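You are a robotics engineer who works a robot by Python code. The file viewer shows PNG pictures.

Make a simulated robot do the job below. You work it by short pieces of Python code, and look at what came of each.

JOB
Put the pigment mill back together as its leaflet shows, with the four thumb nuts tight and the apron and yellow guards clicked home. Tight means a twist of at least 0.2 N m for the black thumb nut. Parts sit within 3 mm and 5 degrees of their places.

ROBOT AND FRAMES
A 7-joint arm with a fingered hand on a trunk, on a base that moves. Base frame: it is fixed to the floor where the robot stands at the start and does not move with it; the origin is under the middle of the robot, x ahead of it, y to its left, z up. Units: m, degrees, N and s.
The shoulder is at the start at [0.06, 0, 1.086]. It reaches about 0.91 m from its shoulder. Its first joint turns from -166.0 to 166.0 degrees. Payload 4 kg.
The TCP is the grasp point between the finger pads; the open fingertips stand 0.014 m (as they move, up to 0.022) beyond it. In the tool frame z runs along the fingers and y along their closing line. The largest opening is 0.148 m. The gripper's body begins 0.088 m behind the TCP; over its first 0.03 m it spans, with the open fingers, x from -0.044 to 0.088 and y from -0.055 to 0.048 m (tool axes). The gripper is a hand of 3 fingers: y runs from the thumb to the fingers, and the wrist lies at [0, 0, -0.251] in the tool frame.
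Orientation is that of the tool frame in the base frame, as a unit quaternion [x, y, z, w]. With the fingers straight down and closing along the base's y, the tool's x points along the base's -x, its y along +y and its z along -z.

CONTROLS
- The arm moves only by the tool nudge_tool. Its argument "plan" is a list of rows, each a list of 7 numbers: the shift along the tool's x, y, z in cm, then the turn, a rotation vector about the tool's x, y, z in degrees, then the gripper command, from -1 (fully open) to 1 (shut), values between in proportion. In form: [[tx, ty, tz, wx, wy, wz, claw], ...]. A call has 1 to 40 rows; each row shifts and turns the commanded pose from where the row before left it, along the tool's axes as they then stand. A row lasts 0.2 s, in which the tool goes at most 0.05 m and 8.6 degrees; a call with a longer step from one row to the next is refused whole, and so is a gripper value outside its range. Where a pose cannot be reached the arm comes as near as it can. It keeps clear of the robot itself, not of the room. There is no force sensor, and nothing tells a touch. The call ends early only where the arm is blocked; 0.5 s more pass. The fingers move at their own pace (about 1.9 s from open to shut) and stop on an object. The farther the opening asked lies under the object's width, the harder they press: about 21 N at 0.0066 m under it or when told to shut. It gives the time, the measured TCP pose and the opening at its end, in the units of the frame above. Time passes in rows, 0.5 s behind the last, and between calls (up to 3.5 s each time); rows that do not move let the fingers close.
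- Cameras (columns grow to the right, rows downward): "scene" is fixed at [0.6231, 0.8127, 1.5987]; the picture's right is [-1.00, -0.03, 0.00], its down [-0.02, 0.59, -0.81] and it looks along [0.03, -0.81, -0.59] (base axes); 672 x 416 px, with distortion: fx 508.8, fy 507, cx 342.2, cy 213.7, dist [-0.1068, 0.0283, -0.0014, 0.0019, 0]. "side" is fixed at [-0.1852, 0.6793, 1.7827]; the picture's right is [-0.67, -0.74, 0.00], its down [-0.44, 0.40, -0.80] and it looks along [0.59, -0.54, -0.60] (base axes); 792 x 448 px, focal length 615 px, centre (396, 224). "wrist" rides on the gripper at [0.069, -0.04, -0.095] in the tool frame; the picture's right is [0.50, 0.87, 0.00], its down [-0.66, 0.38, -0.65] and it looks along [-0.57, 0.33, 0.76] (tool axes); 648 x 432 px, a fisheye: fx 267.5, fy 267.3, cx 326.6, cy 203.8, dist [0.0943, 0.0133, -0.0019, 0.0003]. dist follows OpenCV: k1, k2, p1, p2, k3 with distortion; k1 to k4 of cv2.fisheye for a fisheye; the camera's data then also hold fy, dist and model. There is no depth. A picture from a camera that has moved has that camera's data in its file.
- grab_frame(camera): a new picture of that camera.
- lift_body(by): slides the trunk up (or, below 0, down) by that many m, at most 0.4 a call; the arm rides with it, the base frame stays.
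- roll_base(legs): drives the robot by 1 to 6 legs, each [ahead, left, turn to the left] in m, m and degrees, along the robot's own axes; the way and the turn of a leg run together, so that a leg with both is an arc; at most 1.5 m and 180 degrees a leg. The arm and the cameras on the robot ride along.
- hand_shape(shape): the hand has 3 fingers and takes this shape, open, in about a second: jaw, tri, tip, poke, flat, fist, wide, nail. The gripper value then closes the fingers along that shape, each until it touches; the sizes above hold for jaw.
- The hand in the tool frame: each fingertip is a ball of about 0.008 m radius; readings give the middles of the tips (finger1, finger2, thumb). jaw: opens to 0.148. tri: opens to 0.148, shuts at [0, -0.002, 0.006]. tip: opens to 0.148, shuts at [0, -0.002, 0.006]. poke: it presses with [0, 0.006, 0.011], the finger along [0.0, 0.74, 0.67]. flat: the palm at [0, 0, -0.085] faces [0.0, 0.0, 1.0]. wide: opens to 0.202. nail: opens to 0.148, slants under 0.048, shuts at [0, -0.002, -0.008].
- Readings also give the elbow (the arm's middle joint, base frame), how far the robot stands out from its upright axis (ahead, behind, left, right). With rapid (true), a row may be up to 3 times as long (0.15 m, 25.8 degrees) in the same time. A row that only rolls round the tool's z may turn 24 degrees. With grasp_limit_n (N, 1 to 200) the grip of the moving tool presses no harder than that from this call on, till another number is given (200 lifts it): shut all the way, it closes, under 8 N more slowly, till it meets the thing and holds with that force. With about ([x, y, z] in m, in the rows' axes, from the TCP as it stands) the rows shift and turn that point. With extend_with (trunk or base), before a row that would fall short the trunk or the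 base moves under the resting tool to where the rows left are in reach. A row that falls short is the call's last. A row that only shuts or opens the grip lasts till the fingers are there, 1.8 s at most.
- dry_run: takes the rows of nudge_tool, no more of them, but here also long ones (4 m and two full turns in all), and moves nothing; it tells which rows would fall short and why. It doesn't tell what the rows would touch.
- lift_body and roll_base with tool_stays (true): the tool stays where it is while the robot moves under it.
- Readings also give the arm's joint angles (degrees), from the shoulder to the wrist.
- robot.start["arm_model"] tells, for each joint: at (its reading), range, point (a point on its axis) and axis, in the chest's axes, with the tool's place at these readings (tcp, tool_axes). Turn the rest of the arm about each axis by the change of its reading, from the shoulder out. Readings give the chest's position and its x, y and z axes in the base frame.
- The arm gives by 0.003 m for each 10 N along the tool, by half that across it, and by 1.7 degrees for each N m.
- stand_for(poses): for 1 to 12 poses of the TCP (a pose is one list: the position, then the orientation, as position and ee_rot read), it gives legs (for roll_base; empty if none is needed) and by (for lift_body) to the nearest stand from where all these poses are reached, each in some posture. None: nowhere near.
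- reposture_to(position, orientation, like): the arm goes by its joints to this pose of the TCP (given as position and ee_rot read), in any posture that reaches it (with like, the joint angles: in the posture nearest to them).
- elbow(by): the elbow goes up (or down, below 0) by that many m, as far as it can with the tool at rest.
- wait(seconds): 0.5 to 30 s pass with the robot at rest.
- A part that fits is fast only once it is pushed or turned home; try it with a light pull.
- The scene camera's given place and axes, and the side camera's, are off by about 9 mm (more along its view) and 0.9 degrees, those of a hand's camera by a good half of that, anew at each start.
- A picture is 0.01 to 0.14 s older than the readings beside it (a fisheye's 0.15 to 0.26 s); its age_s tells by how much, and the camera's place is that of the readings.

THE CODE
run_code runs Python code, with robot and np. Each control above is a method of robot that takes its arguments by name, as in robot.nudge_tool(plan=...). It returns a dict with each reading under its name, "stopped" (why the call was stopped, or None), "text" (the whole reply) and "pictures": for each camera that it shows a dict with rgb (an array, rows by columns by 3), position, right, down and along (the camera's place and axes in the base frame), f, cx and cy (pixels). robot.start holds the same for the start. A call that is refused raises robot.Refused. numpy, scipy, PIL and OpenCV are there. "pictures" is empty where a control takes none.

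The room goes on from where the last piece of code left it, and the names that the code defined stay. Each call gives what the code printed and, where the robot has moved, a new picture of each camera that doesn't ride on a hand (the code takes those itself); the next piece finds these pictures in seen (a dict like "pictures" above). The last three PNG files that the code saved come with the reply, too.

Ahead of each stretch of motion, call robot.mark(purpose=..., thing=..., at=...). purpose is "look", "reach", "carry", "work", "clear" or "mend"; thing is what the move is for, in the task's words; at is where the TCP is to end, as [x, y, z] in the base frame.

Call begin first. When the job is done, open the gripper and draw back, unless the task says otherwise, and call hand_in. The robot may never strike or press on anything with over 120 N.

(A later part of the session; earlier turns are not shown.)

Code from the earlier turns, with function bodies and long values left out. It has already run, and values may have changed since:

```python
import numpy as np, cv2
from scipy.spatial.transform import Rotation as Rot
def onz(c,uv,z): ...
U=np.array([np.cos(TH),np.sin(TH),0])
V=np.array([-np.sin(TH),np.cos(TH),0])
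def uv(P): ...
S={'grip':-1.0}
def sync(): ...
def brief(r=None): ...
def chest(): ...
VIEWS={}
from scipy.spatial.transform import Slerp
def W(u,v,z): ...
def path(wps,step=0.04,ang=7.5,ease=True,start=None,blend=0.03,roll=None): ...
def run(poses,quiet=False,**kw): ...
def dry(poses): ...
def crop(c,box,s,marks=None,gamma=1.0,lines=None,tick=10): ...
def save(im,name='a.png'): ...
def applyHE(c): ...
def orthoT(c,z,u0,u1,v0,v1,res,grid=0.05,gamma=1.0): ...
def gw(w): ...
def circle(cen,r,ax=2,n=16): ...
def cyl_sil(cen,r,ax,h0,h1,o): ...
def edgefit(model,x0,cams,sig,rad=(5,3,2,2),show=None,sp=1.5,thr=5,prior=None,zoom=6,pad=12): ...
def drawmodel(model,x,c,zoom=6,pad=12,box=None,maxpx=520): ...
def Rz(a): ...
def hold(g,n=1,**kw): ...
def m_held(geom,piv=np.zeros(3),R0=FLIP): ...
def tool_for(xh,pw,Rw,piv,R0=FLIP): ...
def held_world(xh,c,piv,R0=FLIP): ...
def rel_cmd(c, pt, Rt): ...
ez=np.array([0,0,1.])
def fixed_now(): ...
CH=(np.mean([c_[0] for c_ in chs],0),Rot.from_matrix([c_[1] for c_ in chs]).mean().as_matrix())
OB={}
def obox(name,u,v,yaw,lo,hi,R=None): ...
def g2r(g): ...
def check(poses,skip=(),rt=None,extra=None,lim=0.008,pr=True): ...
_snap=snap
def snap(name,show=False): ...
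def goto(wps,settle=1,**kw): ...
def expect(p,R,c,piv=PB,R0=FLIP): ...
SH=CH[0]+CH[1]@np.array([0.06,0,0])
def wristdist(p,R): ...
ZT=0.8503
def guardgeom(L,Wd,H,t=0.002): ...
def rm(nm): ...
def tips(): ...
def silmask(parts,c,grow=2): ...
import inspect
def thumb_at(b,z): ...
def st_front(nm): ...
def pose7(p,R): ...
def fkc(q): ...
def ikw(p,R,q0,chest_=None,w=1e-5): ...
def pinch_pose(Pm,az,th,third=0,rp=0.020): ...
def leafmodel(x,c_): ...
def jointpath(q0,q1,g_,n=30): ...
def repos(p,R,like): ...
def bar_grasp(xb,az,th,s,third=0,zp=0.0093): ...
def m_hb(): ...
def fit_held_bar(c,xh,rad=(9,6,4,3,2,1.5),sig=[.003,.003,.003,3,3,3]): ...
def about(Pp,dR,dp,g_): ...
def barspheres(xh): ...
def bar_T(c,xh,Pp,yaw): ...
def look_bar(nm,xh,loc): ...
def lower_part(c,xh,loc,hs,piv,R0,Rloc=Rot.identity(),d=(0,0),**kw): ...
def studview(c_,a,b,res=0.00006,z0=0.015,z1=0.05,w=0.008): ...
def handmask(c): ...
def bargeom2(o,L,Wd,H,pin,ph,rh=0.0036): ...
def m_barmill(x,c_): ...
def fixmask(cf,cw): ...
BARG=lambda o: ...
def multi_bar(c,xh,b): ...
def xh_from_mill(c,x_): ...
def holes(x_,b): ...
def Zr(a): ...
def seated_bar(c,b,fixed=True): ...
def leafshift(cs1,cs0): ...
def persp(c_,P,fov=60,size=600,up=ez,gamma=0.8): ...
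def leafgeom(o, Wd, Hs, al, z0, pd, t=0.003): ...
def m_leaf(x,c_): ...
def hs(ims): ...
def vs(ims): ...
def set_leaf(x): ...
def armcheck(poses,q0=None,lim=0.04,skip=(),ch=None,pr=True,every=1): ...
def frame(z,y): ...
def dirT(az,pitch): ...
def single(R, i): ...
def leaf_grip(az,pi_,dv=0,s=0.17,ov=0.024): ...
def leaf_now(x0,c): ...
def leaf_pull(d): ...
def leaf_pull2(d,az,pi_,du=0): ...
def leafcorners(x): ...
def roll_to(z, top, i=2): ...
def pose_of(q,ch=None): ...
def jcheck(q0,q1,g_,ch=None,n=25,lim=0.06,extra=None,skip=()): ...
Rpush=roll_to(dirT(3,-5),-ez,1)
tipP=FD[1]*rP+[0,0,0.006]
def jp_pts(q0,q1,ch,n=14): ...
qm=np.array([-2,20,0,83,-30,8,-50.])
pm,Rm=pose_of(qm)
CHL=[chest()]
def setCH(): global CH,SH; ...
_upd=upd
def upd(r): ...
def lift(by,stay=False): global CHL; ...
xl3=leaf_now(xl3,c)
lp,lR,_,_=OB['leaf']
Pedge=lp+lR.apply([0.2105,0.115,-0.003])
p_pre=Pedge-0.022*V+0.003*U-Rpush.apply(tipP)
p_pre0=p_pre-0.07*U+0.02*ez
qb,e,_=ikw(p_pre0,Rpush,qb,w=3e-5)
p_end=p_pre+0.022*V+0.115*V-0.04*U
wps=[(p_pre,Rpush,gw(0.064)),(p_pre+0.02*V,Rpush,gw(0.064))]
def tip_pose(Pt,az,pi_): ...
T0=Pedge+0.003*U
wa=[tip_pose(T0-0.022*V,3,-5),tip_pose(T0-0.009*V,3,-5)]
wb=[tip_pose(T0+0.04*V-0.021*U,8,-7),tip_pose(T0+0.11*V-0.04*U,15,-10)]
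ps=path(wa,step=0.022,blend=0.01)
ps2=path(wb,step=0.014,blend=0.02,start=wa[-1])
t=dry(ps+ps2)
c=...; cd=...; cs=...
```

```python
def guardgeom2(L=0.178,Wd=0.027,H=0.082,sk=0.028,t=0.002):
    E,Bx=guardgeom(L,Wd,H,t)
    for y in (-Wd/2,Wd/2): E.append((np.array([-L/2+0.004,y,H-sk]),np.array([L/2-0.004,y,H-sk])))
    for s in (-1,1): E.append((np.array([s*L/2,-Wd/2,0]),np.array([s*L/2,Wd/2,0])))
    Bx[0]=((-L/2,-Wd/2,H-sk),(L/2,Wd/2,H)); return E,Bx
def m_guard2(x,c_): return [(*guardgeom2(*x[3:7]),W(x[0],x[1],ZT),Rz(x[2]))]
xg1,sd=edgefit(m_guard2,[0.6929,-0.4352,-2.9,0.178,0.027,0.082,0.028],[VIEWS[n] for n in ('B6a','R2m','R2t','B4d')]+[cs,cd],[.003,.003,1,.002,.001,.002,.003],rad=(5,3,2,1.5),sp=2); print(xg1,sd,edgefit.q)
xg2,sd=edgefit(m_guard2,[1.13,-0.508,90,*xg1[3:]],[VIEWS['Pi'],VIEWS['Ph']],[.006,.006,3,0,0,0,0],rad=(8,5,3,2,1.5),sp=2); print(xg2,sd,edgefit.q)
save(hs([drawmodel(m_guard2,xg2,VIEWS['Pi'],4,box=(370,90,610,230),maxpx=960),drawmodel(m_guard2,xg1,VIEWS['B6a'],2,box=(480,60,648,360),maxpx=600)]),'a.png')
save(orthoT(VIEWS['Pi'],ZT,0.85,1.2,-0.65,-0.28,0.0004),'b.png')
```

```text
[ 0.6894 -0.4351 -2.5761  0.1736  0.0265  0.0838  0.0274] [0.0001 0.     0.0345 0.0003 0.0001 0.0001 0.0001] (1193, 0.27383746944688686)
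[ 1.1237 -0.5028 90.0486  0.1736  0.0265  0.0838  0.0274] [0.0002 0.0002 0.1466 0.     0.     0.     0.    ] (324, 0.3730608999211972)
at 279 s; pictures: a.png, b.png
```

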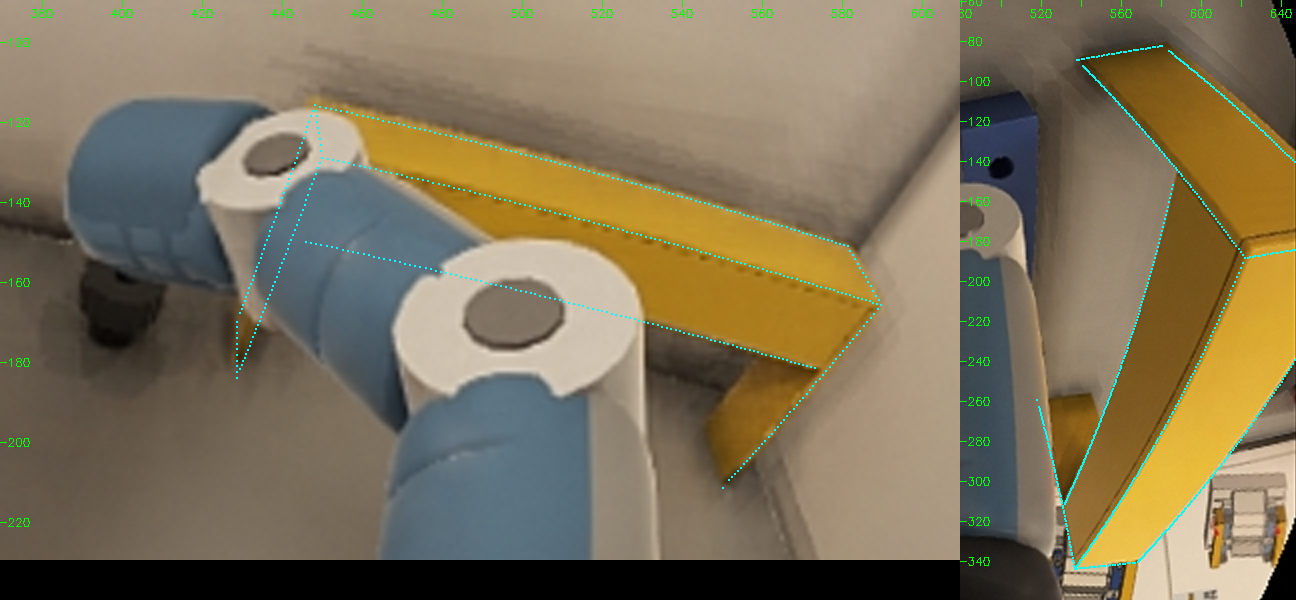

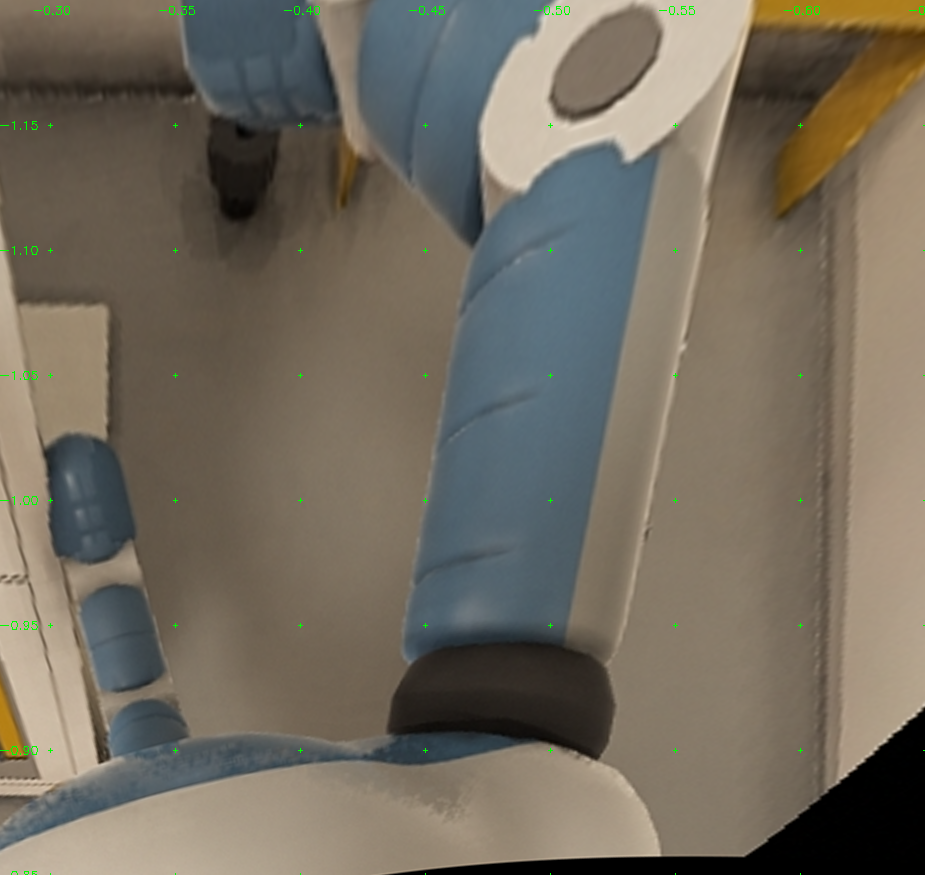

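```python
GD=[0.175,0.0265,0.083,0.0275]
obox('guard2',1.128,-0.5045,90,(-0.0875,-0.0133,ZT),(0.0875,0.0133,ZT+0.083)); obox('nut4',1.119,-0.3745,0,(-0.0125,-0.0125,ZT),(0.0125,0.0125,ZT+0.024))
obox('apron',0.52,-0.47,45,(-0.06,-0.06,ZT),(0.06,0.06,ZT+0.015))
def guard_ob(nm,x):
    rm(nm); [OB.pop(k,None) for k in (nm+'_a',nm+'_b')]; L,Wd,H,sk=GD
    obox(nm,x[0],x[1],x[2],(-L/2,-Wd/2,ZT+H-sk),(L/2,Wd/2,ZT+H)); obox(nm+'_a',x[0],x[1],x[2],(-L/2,-Wd/2,ZT),(-L/2+0.002,Wd/2,ZT+H)); obox(nm+'_b',x[0],x[1],x[2],(L/2-0.002,-Wd/2,ZT),(L/2,Wd/2,ZT+H))
xg1=np.array([0.690,-0.4351,-2.6]); guard_ob('guard1',xg1); guard_ob('guard2',[1.128,-0.5045,90])
def guard_endgrip(x,pi_=-7,ov=0.018,dep=0.020):
    R=roll_to(dirT(x[2],pi_),ez,2); Pt=W(x[0],x[1],ZT+GD[2]-dep)+Rz(x[2]).apply([-GD[0]/2+ov,0,0]); return Pt-R.apply([0,0,0.006]),R
pg,Rg=guard_endgrip(xg1); gO=gw(0.052)
wps=[(S['cp']-0.03*V-0.025*U+0.005*ez,S['cR'],gw(0.06)),(pg+0.11*U+0.085*ez-0.004*V,Slerp([0,1],Rot.concatenate([S['cR'],Rg]))(0.9),gO),(pg+0.04*U+0.04*ez-0.002*V,Rg,gO),(pg+0.015*U+0.012*ez-0.0007*V,Rg,gO)]
ps=path(wps,step=0.035,ang=8,blend=0.03); check(path(wps+[(pg,Rg,gO)],step=0.006,ang=3,blend=0.03)[2:],lim=0.02); Q=armcheck(ps+[(pg,Rg,gO)]); print(len(ps),wristdist(pg,Rg)); t=dry(ps+[(pg,Rg,gO)])
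```

```text
clearance mm {'base': (3.3, 64), 'barR': (19.0, 64), 'leaf': (7.6, 0), 'apron': (13.2, 64), 'guard1': (4.8, 64), 'guard1_a': (11.7, 64)}
arm clearance {} ik err mm 0.0 q end [ 40.  51.   0. 143. 143.  93.  -8.]
13 0.28028356776082614
dry: every row is in reach
fingertips at the last pose, as now bent (base frame): [[0.719, -0.283, 0.893], [0.703, -0.216, 0.893], [0.719, -0.248, 0.953]]
at 279 s; pictures: scene, side
```

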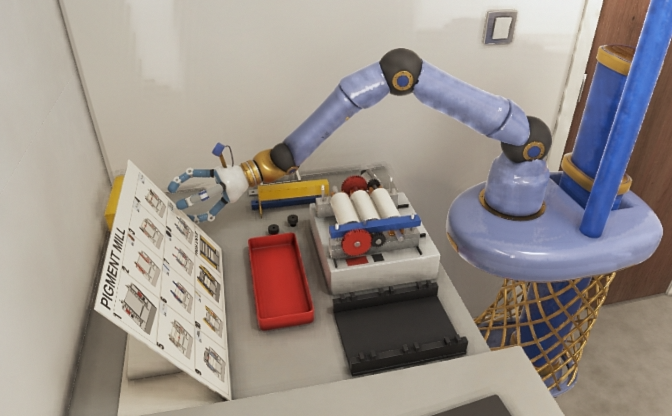

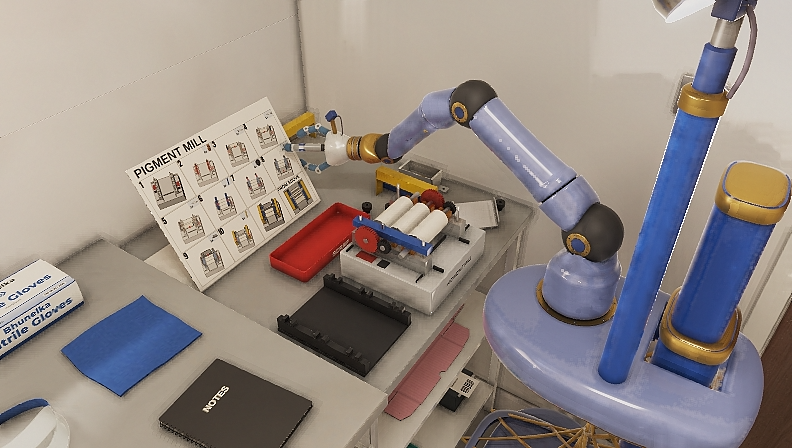

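```python
robot.mark(purpose='reach',thing='yellow guard (as a rake)',at=list(pg))
wps[-2:]=[(pg+0.03*U+0.03*ez-0.0015*V,Rg,gO)]
ps=path(wps,step=0.035,ang=8,blend=0.03); run(ps+[ps[-1]]*2); c=snap('Ga'); print((c['P']-c['cp'])*1000)
xg,sd=edgefit(m_guard2,[*xg1,*GD],[c],[.003,.003,1,.002,.0005,.001,.001],rad=(8,5,3,2,1.5),sp=2); print(xg,sd,edgefit.q)
save(drawmodel(m_guard2,xg,c,2,box=(0,0,648,432),maxpx=1300),'a.png')
```

```text
t 282.1 stop None p [ 0.7391 -0.2439  0.9429] err mm [ 1.7 -0.  -1.1] deg [-0.05 -0.02  0.18] w 0.0528 q [38.4, 43.7, 2.6, 140.6, 146.7, 85.6, -4.1] trunk [-0.517, 0.073]
[ 1.2101 -0.0679 -0.419 ]
[ 0.6877 -0.4358 -2.8647  0.1755  0.026   0.082   0.0276] [0.0011 0.0004 0.045  0.0014 0.0002 0.0005 0.0003] (297, 0.13925245636122882)
at 282 s; pictures: scene, side, a.png
```

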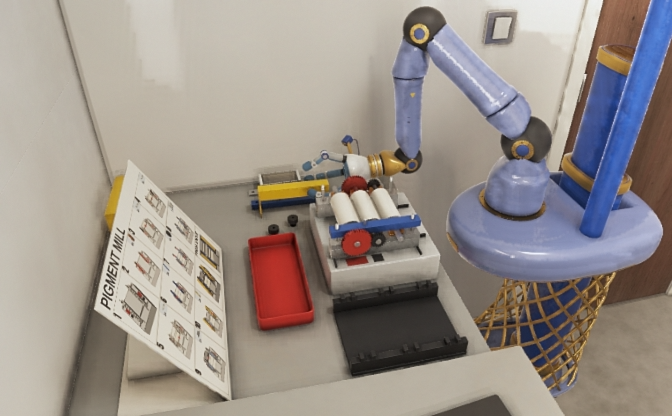

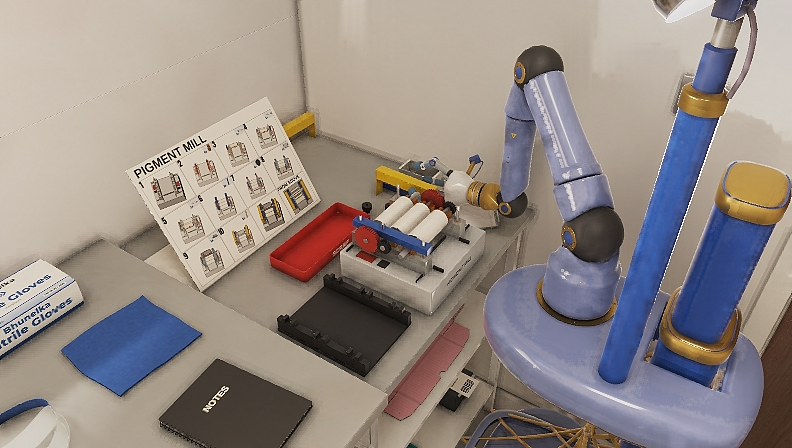

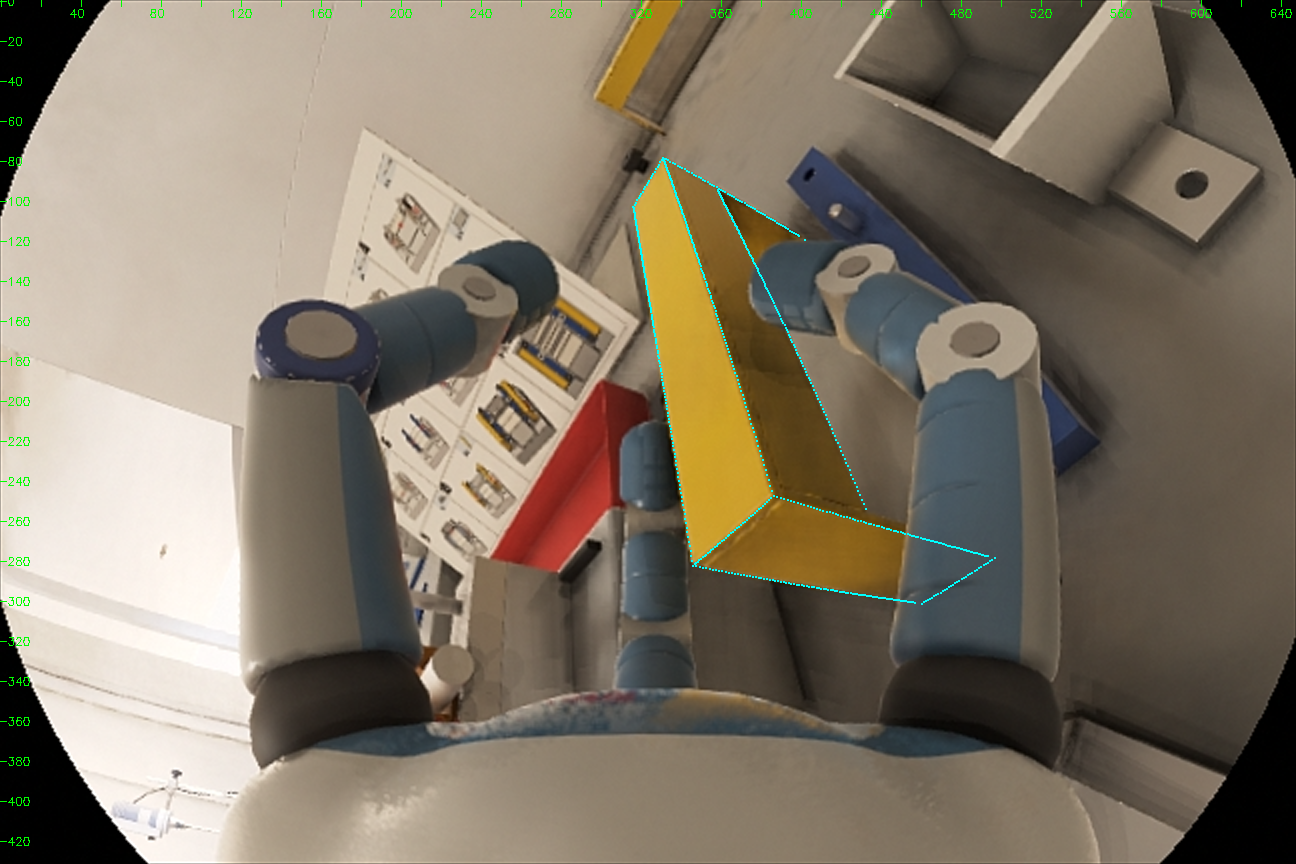

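```python
GD=[0.1755,0.026,0.082,0.0276]; xg1=np.array([0.6885,-0.4358,-2.86]); guard_ob('guard1',xg1)
pg,Rg=guard_endgrip(xg1,ov=0.019); pt,Rt=rel_cmd(c,pg,Rg)
goto([(pt,Rt,gw(0.048))],step=0.014,settle=0,quiet=True); hold(1,1,grasp_limit_n=200); print(tips())
c=snap('Gb'); RG0=c['Rt'].inv()*Rz(xg1[2]); PG=np.array([-0.07,0,0.065]); GG=guardgeom2(*GD)
def m_hg(): return m_held(GG,PG,RG0)
def fit_held_guard(c,xh,rad=(9,6,4,3,2,1.5),sig=[.003,.003,.003,3,3,3]):
    c.pop('hm',None); xh,sd=edgefit(m_hg(),xh,[c],sig,rad=rad,sp=2); p,R=held_world(xh,c,PG,RG0); T=c['P']+c['Rt'].apply(np.array(S['r']['fingertips']))
    print('held',xh[:3]*1000,xh[3:],edgefit.q,'sd',sd[:3]*1000,'world',uv(p),'x',uv(R.apply([1,0,0])),'y',uv(R.apply([0,1,0]))); print('tips on guard',np.round(R.inv().apply(T-p)*1000,1).tolist()); return xh
xh=fit_held_guard(c,expect(W(xg1[0],xg1[1],ZT),Rz(xg1[2]),c,PG,RG0))
robot.mark(purpose='carry',thing='yellow guard (as a rake for the far thumb nut)',at=list(W(0.98,-0.39,0.95)))
goto([(S['cp']+0.018*ez+0.012*U,S['cR'],1)],step=0.008,settle=2)
c=snap('Gc'); print(tips()); xh=fit_held_guard(c,xh); save(drawmodel(m_hg(),xh,c,2,box=(100,0,600,360),maxpx=1000),'a.png')
```

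```text
t 284.8 stop None p [ 0.7079 -0.2511  0.9158] err mm [ 1.6 -0.1  2.3] deg [-0.58  0.49  0.33] w 0.0306 q [39.1, 49.6, -0.6, 143.0, 143.6, 92.8, -7.6] trunk [-0.517, 0.073]
[[18.1, 7.0, 4.9], [-19.9, 10.6, 6.2], [-0.2, -22.9, 5.1]]
held [ 0.2687 -1.6595  3.4016] [0.09   0.1075 0.0024] (327, 0.14978325715822505) sd [0.1421 0.0783 0.2271] world [ 0.6878 -0.4366  0.8518] x [ 0.9987 -0.0517  0.0016] y [ 0.0517  0.9987 -0.0002]
tips on guard [[-69.6, -17.9, 56.3], [-69.0, 20.1, 52.3], [-65.5, 0.6, 85.8]]
t 286.2 stop None p [ 0.7178 -0.2476  0.9311] err mm [-0.   0.2 -0.4] deg [ 0.19  0.17 -0.01] w 0.0298 q [38.6, 46.4, 0.9, 143.1, 145.6, 90.4, -5.7] trunk [-0.517, 0.073]
[[18.1, 7.0, 4.9], [-19.9, 10.6, 6.2], [-0.1, -22.2, 4.9]]
held [0.1001 0.4352 2.7401] [-1.2699  0.7735 -1.0131] (326, 0.1476185729984336) sd [0.151 0.079 0.236] world [ 0.6965 -0.4367  0.8643] x [ 0.9976 -0.0678 -0.0134] y [ 0.0677  0.9977 -0.008 ]
tips on guard [[-68.3, -17.9, 58.0], [-68.0, 20.2, 54.8], [-65.3, 0.0, 87.3]]
at 286 s; pictures: scene, side, a.png
```

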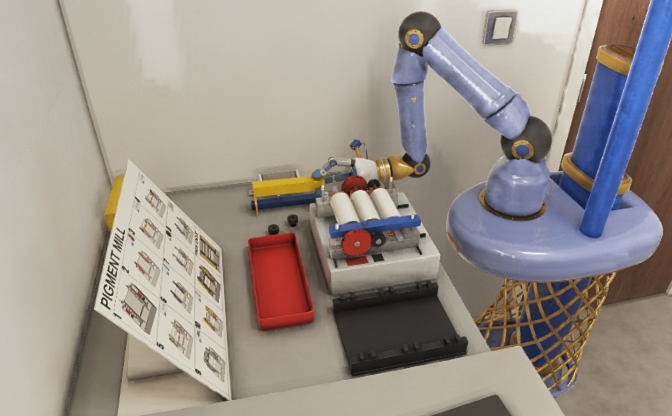

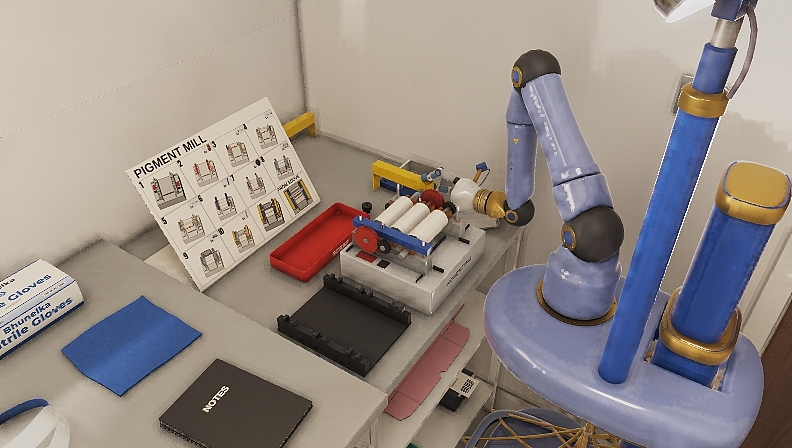

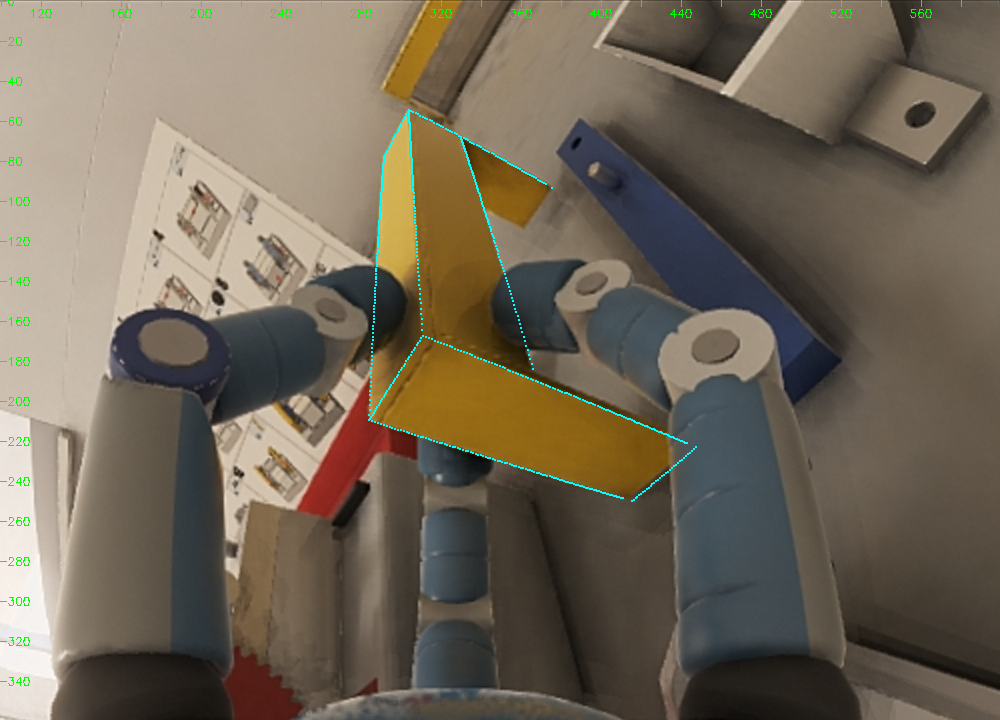

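```python
HK=np.array([GD[0]/2-0.002,0,0])
def guardspheres(xh):
    R=Rot.from_rotvec(xh[3:],degrees=True)*RG0; L,Wd,H,sk=GD
    P=[[x_,y_,z_] for x_ in np.linspace(-L/2+0.004,L/2-0.004,16) for y_ in (-Wd/2+0.004,Wd/2-0.004) for z_ in (H-0.004,H-sk+0.004)]; r_=[0.0045]*len(P)
    P2=[[s*(L/2-0.001),y_,z_] for s in (-1,1) for y_ in np.linspace(-Wd/2+0.001,Wd/2-0.001,4) for z_ in np.linspace(0.001,H-sk,9)]
    return R.apply(np.array(P+P2)-PG)+xh[:3],np.array(r_+[0.0012]*len(P2))
def Rguard(az,pitch,roll=0): return Rz(az)*Rot.from_euler('y',pitch,degrees=True)*Rot.from_euler('x',roll,degrees=True)
def rake_T(c,xh,Pw,R,hk=HK): return (*rel_cmd(c,*tool_for(xh,Pw-R.apply(hk),R,PG,RG0)),1)
for k in ('guard1','guard1_a','guard1_b'): OB.pop(k,None)
OB['wallB']=(np.zeros(3),Rz(0),np.array([1.166,-1,0.]),np.array([1.3,1,2.]))
Rr=Rguard(7.5,10); N4=np.array([1.119,-0.3745]); dn=np.array([np.cos(np.radians(7.5)),np.sin(np.radians(7.5))]); h0=N4+0.0205*dn
wps=[rake_T(c,xh,W(0.86,-0.428,ZT+0.034),Rguard(4,7)),rake_T(c,xh,W(1.04,-0.392,ZT+0.036),Rr),rake_T(c,xh,W(*h0,ZT+0.033),Rr)]
ps=path(wps,step=0.035,ang=6,blend=0.04); check(path(wps,step=0.008,ang=3,blend=0.04),rt=0.022,extra=guardspheres(xh),lim=0.02); armcheck(ps); t=dry(ps+[rake_T(c,xh,W(*h0,ZT+0.003),Rr)])
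if 'every row' in t:
    run(ps+[ps[-1]]*2); c=snap('Gd'); print(tips()); xh=fit_held_guard(c,xh); p,R=held_world(xh,c,PG,RG0); print('hook',uv(p+R.apply(HK)))
    save(drawmodel(m_hg(),xh,c,4,box=(230,0,480,200),maxpx=1000),'a.png')
```

```text
clearance mm {'table': (15.0, 0), 'wallB': (9.7, 48), 'base': (10.0, 0), 'barR': (13.8, 0), 'nut4': (9.6, 47)}
arm clearance {} ik err mm 0.0 q end [ 21.  64.  10.  62. 122.  24.  39.]
dry: every row is in reach
fingertips at the last pose, as now bent (base frame): [[1.074, -0.125, 0.936], [1.059, -0.09, 0.934], [1.074, -0.105, 0.965]]
t 289.3 stop None p [ 1.0656 -0.1088  0.9747] err mm [ 1.3  0.1 -1.3] deg [ 0.16 -0.12 -0.15] w 0.0287 q [21.2, 63.6, 11.0, 61.8, 122.8, 24.3, 38.4] trunk [-0.517, 0.073]
[[17.1, 8.9, 5.6], [-19.2, 12.1, 5.4], [-0.4, -20.2, 5.1]]
held [0.1953 2.086  2.7618] [-1.9098  0.7149 -1.9912] (319, 0.16460450548341) sd [0.1543 0.0793 0.2464] world [ 1.0554 -0.3845  0.8967] x [ 0.9752  0.13   -0.1792] y [-0.1352  0.9907 -0.0169]
tips on guard [[-67.6, -16.7, 57.5], [-68.6, 19.7, 55.3], [-65.5, 0.0, 87.0]]
hook [ 1.139  -0.3733  0.8813]
at 289 s; pictures: scene, side, a.png
```

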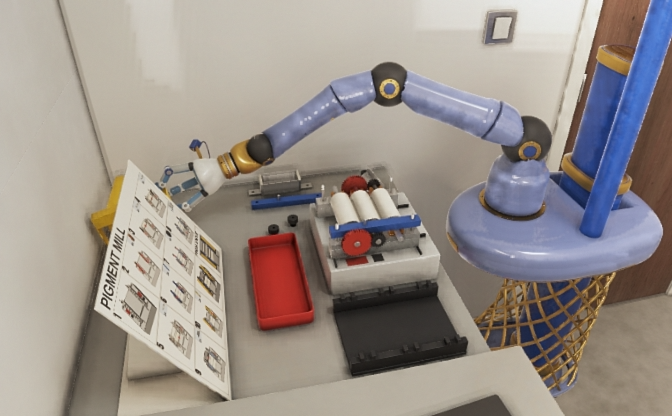

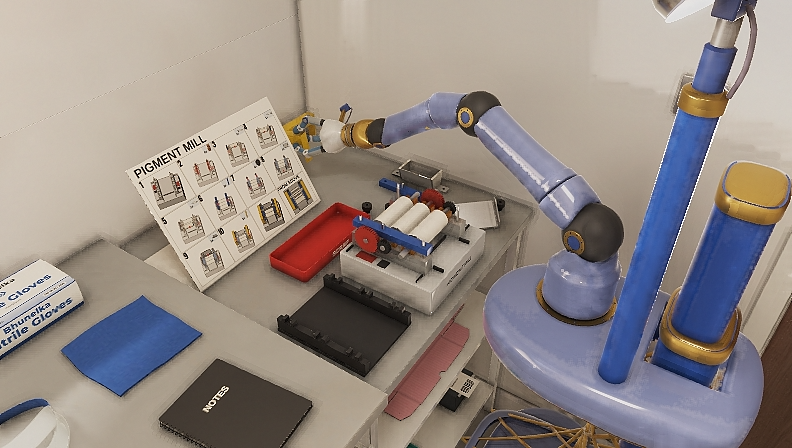

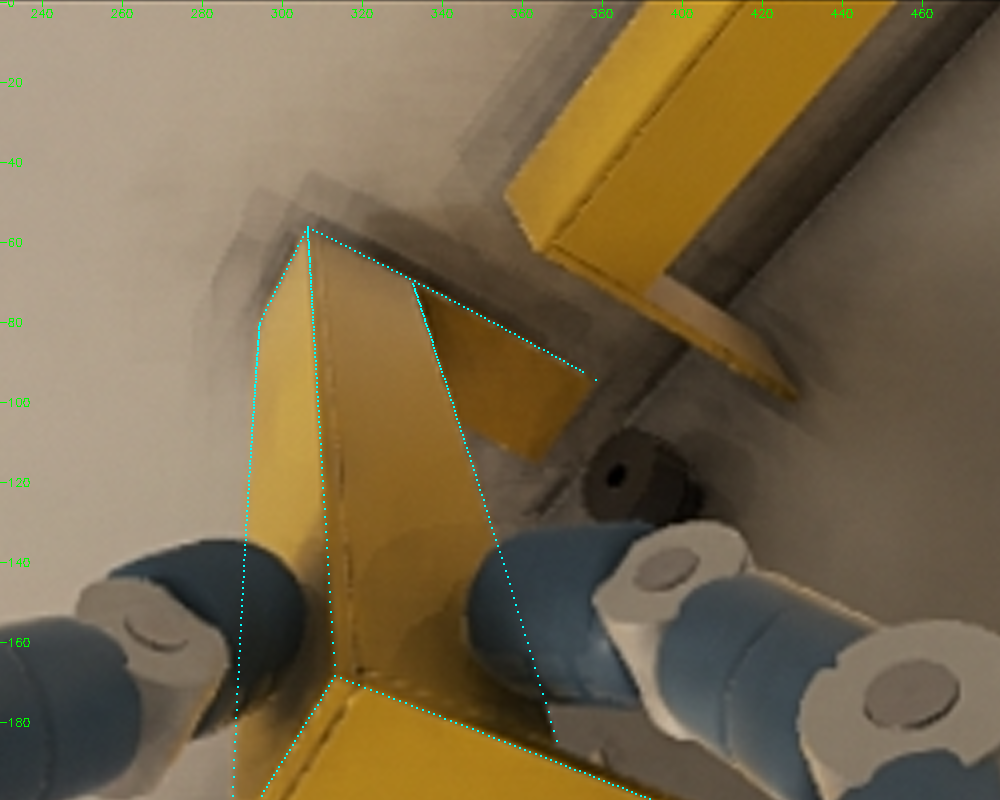

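```python
def nutgeom(o,Rh,H,hh,Rs,rb=0.003):
    z=np.zeros(3); E=circle([0,0,H],Rh,n=20)+circle([0,0,H-hh],Rh,n=20)+cyl_sil(z,Rh,2,H-hh+0.001,H-0.001,o)+cyl_sil(z,Rs,2,0.001,H-hh,o)+circle([0,0,0],Rs,n=12)+circle([0,0,H],rb,n=8)
    return E,[(z,Rh,2,H-hh,H),(z,Rs,2,0,H-hh)]
def m_nut(x,c_): p=W(x[0],x[1],ZT+x[2]); return [(*nutgeom(c_['position']-p,*x[3:7]),p,Rot.identity())]
c['hm']=handmask(c)&~silmask(m_hg()(xh,c),c)
xn,sd=edgefit(m_nut,[1.119,-0.3745,0,0.0125,0.024,0.012,0.006],[c,VIEWS['Pi']],[.004,.004,.001,.001,.002,.002,.001],rad=(5,3,2,1.5),sp=1); print(xn,sd,edgefit.q)
x1,sd=edgefit(m_nut,[0.755,-0.3515,0,0.0125,0.024,0.012,0.006],[VIEWS['w1'],cs,cd],[.004,.004,.001,.001,.002,.002,.001],rad=(3,2,1.5),sp=1); print(x1,sd,edgefit.q)
xg2,sd=edgefit(m_guard2,[1.128,-0.5045,90,*GD],[c],[.006,.006,3,0,0,0,0],rad=(8,5,3,2,1.5),sp=2); print(xg2,sd,edgefit.q)
save(hs([drawmodel(m_nut,xn,c,10,box=(360,90,420,145),maxpx=600),drawmodel(m_guard2,xg2,c,5,box=(340,0,480,110),maxpx=700)]),'a.png'); print(uv(onz(c,(429,99.5),ZT)))
```

```text
[ 1.1197 -0.375  -0.0007  0.013   0.024   0.0117  0.0075] [0.0005 0.0002 0.0006 0.0001 0.0005 0.0004 0.0004] (130, 0.18423896625772712)
[ 0.7556 -0.3507  0.0001  0.013   0.024   0.0118  0.0063] [0.0003 0.0003 0.0008 0.0002 0.0008 0.0008 0.0007] (146, 0.15969646213435773)
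[ 1.1267 -0.5025 88.8699  0.1755  0.026   0.082   0.0276] [0.0004 0.0001 0.4862 0.     0.     0.     0.    ] (100, 0.16133940999237747)
[ 1.1157 -0.4168  0.8503]
at 289 s; pictures: a.png
```

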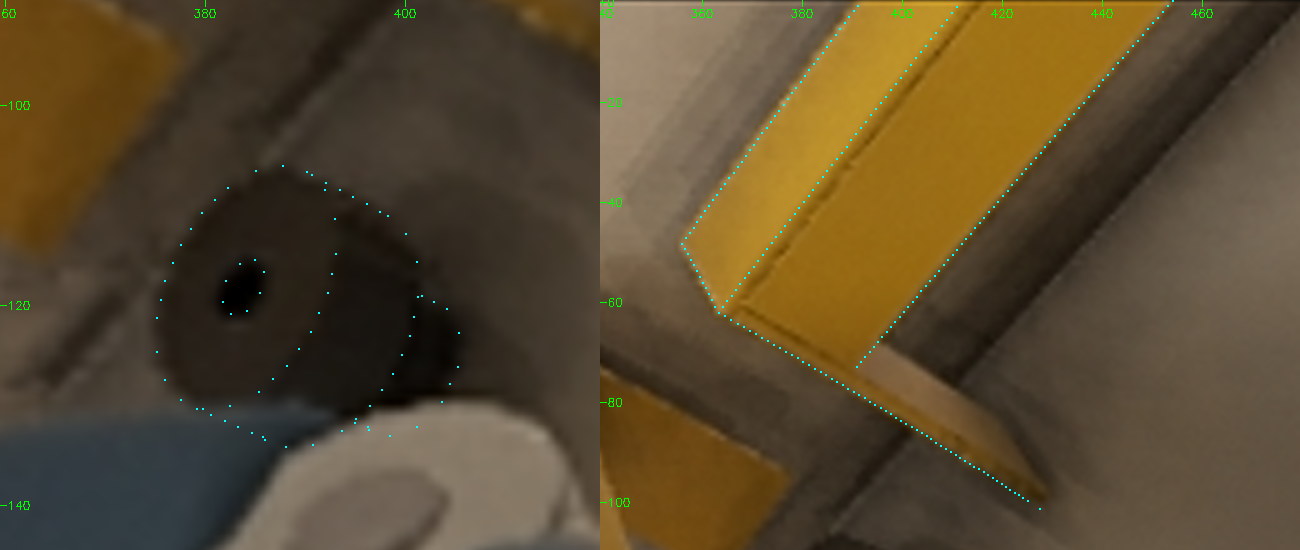

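```python
robot.mark(purpose='work',thing='far thumb nut (rake it nearer)',at=list(W(0.635,-0.44,0.95)))
N4=xn[:2].copy(); h0=N4+0.0215*dn
def hk(s,z=0.004): q=h0-s*dn; return rake_T(c,xh,W(q[0],q[1],ZT+z),Rr)
goto([hk(0,0.02),hk(0)],step=0.012,blend=0.004,settle=0,quiet=True)
run([hk(s) for s in (0.004,0.008,0.012,0.018,0.028,0.04,0.054,0.068,0.08,0.088,0.088,0.088)])
c=snap('Ge'); xh=fit_held_guard(c,xh); p,R=held_world(xh,c,PG,RG0); print('hook',uv(p+R.apply(HK)))
c['hm']=handmask(c)&~silmask(m_hg()(xh,c),c); q=uv(p+R.apply(HK))[:2]-0.0115*dn
xn2,sd=edgefit(m_nut,[*q,0,0.013,0.024,0.012,0.007],[c],[.004,.004,.0005,0,0,0,0],rad=(5,3,2,1.5),sp=1); print(xn2,edgefit.q)
save(hs([crop(c,(280,30,440,170),5),drawmodel(m_nut,xn2,c,8,box=(330,70,410,140),maxpx=640)]),'a.png')
```

```text
t 293.3 stop None p [ 0.9856 -0.1436  0.9487] err mm [ 0.8 -0.8  0.5] deg [-0.07 -0.04  0.12] w 0.0284 q [24.7, 54.6, 7.6, 87.1, 136.9, 39.0, 22.6] trunk [-0.517, 0.073]
held [0.0999 3.0122 3.2197] [-2.126   0.6049 -1.3985] (322, 0.16828023461707442) sd [0.1542 0.0827 0.2512] world [ 0.9697 -0.3947  0.869 ] x [ 0.9747  0.1326 -0.1801] y [-0.1335  0.991   0.0072]
tips on guard [[-68.8, -17.1, 56.6], [-68.1, 19.7, 55.4], [-66.3, -0.6, 85.8]]
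hook [ 1.0533 -0.3833  0.8535]
[ 1.0392 -0.3873 -0.0001  0.013   0.024   0.012   0.007 ] (33, 0.28085955549926805)
at 293 s; pictures: scene, side, a.png
```

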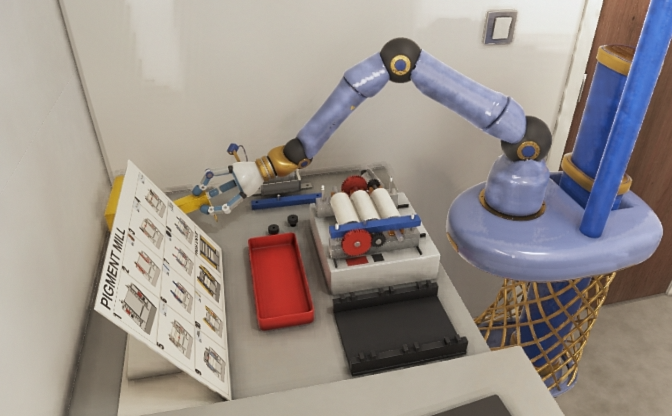

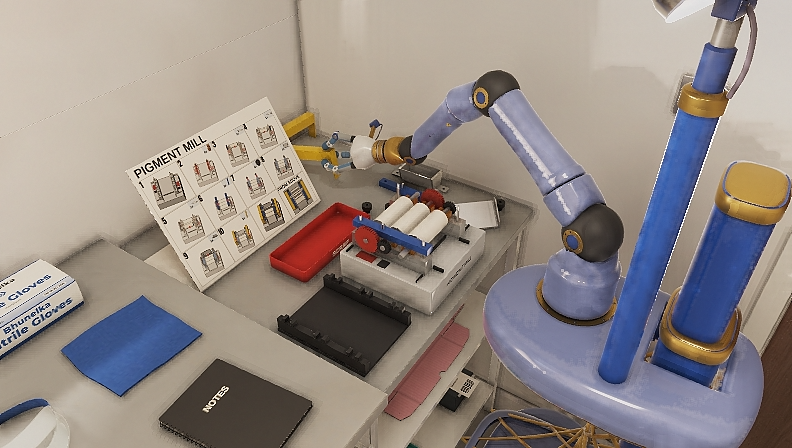

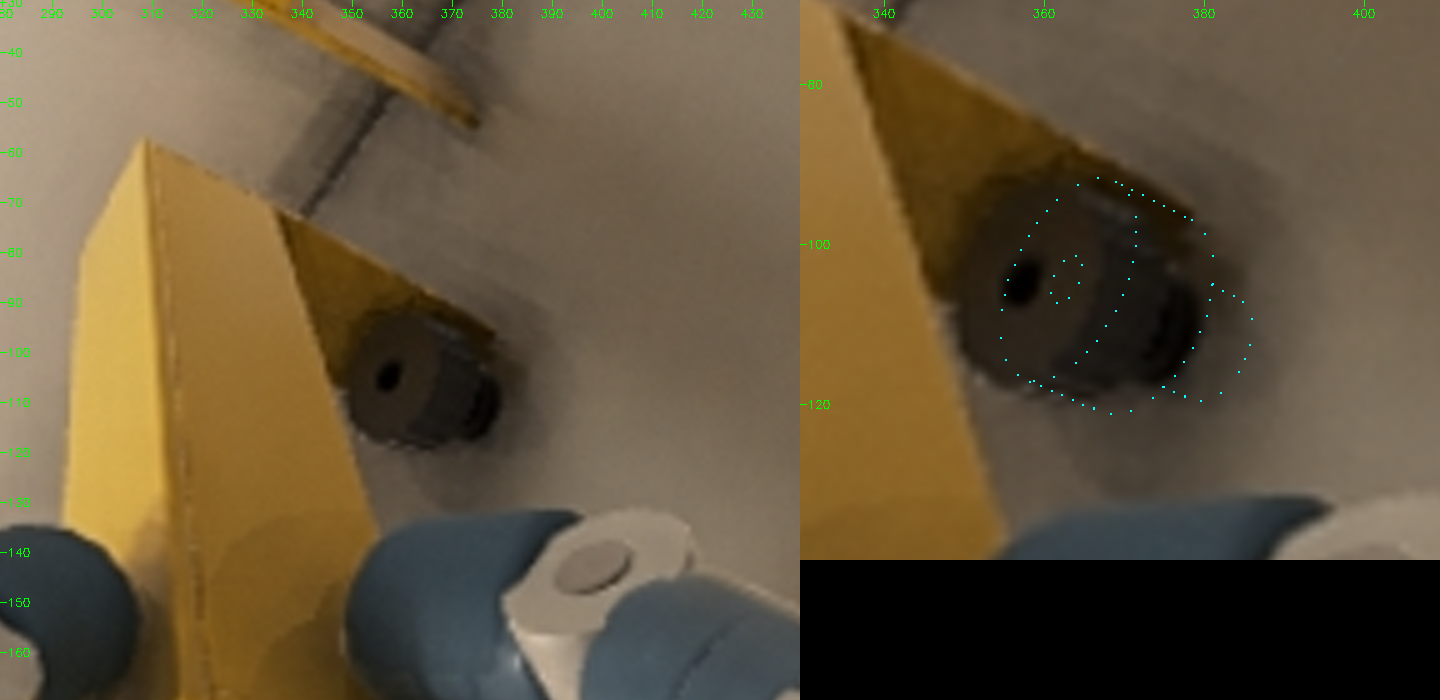

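```python
import inspect
print(HK,dn,h0,xh)
brief()
```

```text
[0.0857 0.     0.    ] [0.9914 0.1305] [ 1.141  -0.3722] [ 0.0001  0.003   0.0032 -2.126   0.6049 -1.3985]
t 293.3 stop None p [ 0.9856 -0.1436  0.9487] err mm [ 0.8 -0.8  0.5] deg [-0.07 -0.04  0.12] w 0.0284 q [24.7, 54.6, 7.6, 87.1, 136.9, 39.0, 22.6] trunk [-0.517, 0.073]
at 293 s; pictures: none, as the robot has not moved
```

```python
cw=VIEWS['Ge']
sc=robot.grab_frame(camera='scene')['pictures']['scene']; sd_=robot.grab_frame(camera='side')['pictures']['side']
from PIL import Image
Image.fromarray(cw['rgb']).resize((1296,864)).save('w.png')
Image.fromarray(sc['rgb']).resize((1344,832)).save('sc.png')
Image.fromarray(sd_['rgb']).resize((1584,896)).save('sd.png')
```

```text
at 293 s; pictures: w.png, sc.png, sd.png
```

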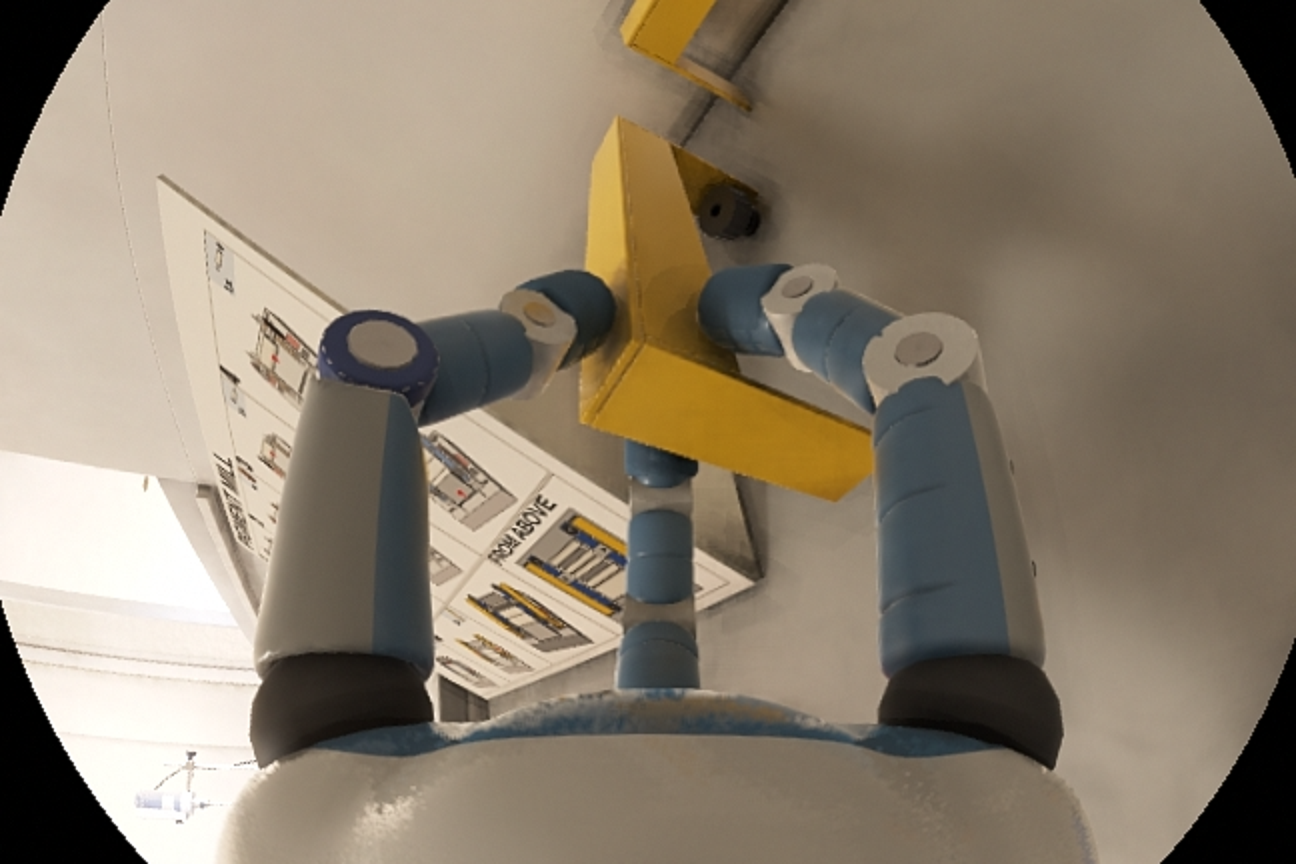

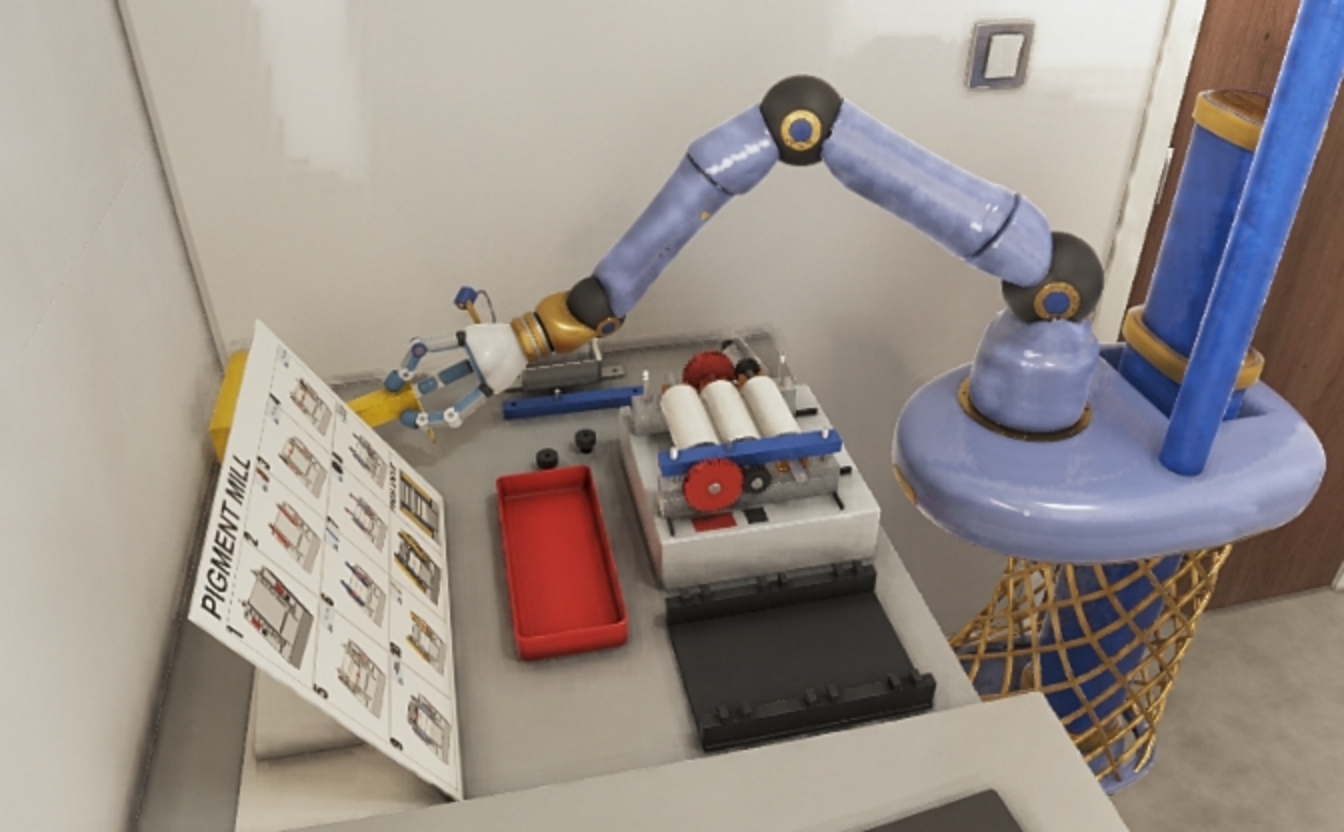

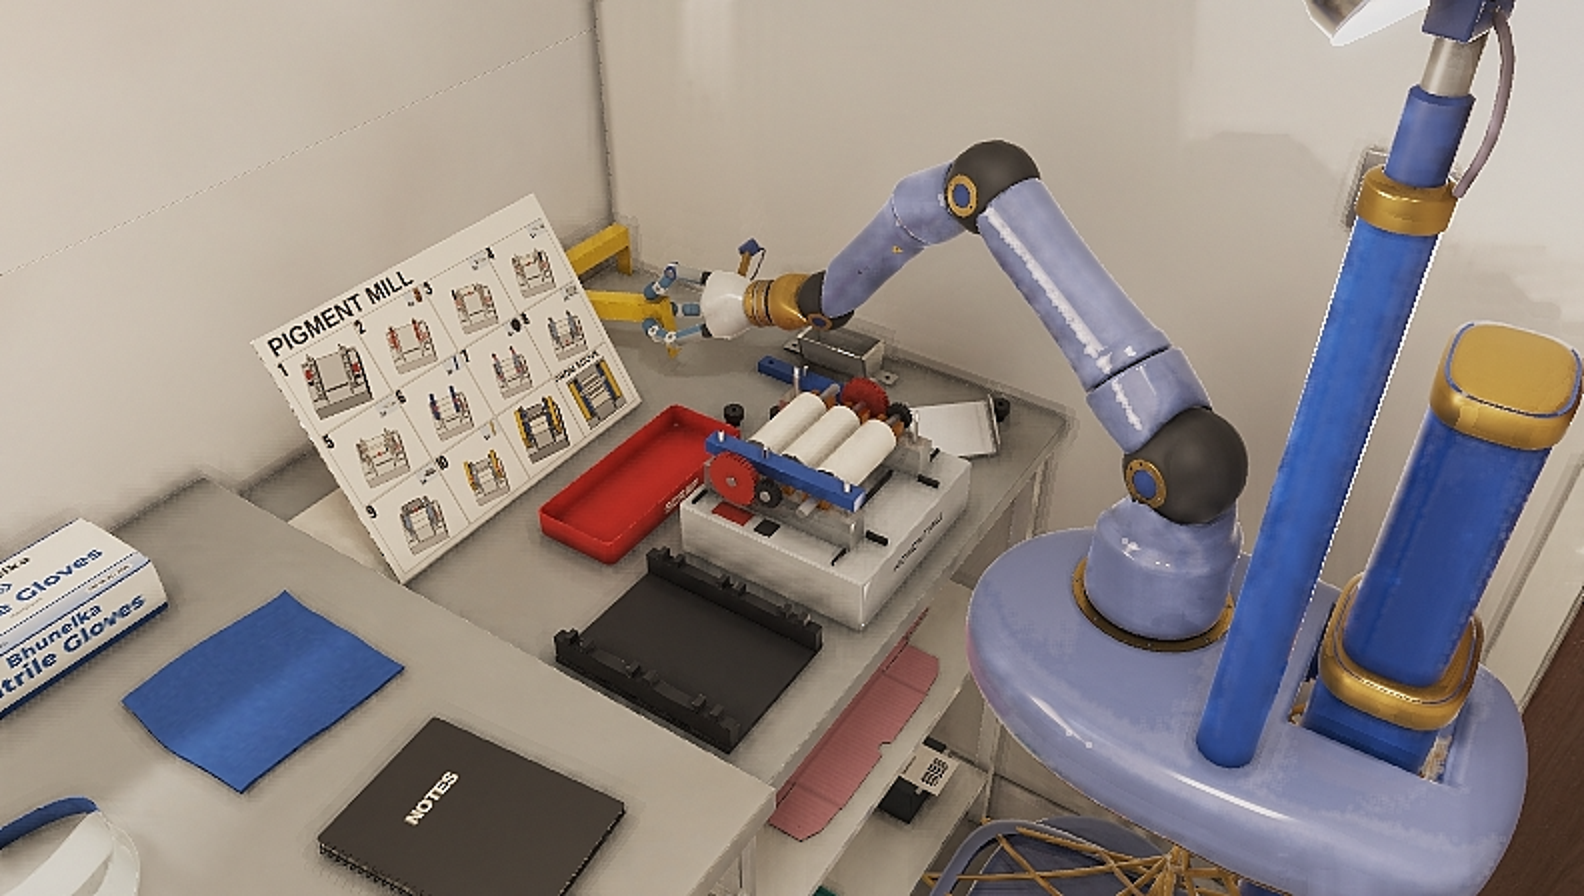

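```python
c=snap('Gf')
save([crop(c,(320,60,400,140),8,gamma=0.5),crop(VIEWS['Gd'],(320,50,400,130),8,gamma=0.5)])
ps=path([hk(0.365)],step=0.02)
check(ps,rt=0.020,extra=guardspheres(xh),lim=0.025,skip=('nut4',))
armcheck(ps,every=2)
print([round(wristdist(p,R),3) for p,R,g in ps[::3]])
dry(ps)
```

```text
clearance mm {'table': (2.4, 0), 'base': (18.8, 9), 'barR': (20.6, 14), 'nut1': (23.5, 8), 'apron': (24.1, 14)}
arm clearance {} ik err mm 0.0 q end [ 42.  36.  -2. 137. 127.  71.   7.]
[np.float64(0.519), np.float64(0.467), np.float64(0.418), np.float64(0.371), np.float64(0.328)]
dry: every row is in reach
fingertips at the last pose, as now bent (base frame): [[0.738, -0.266, 0.936], [0.724, -0.233, 0.934], [0.739, -0.248, 0.965]]
at 293 s; pictures: scene, side, a.png
```

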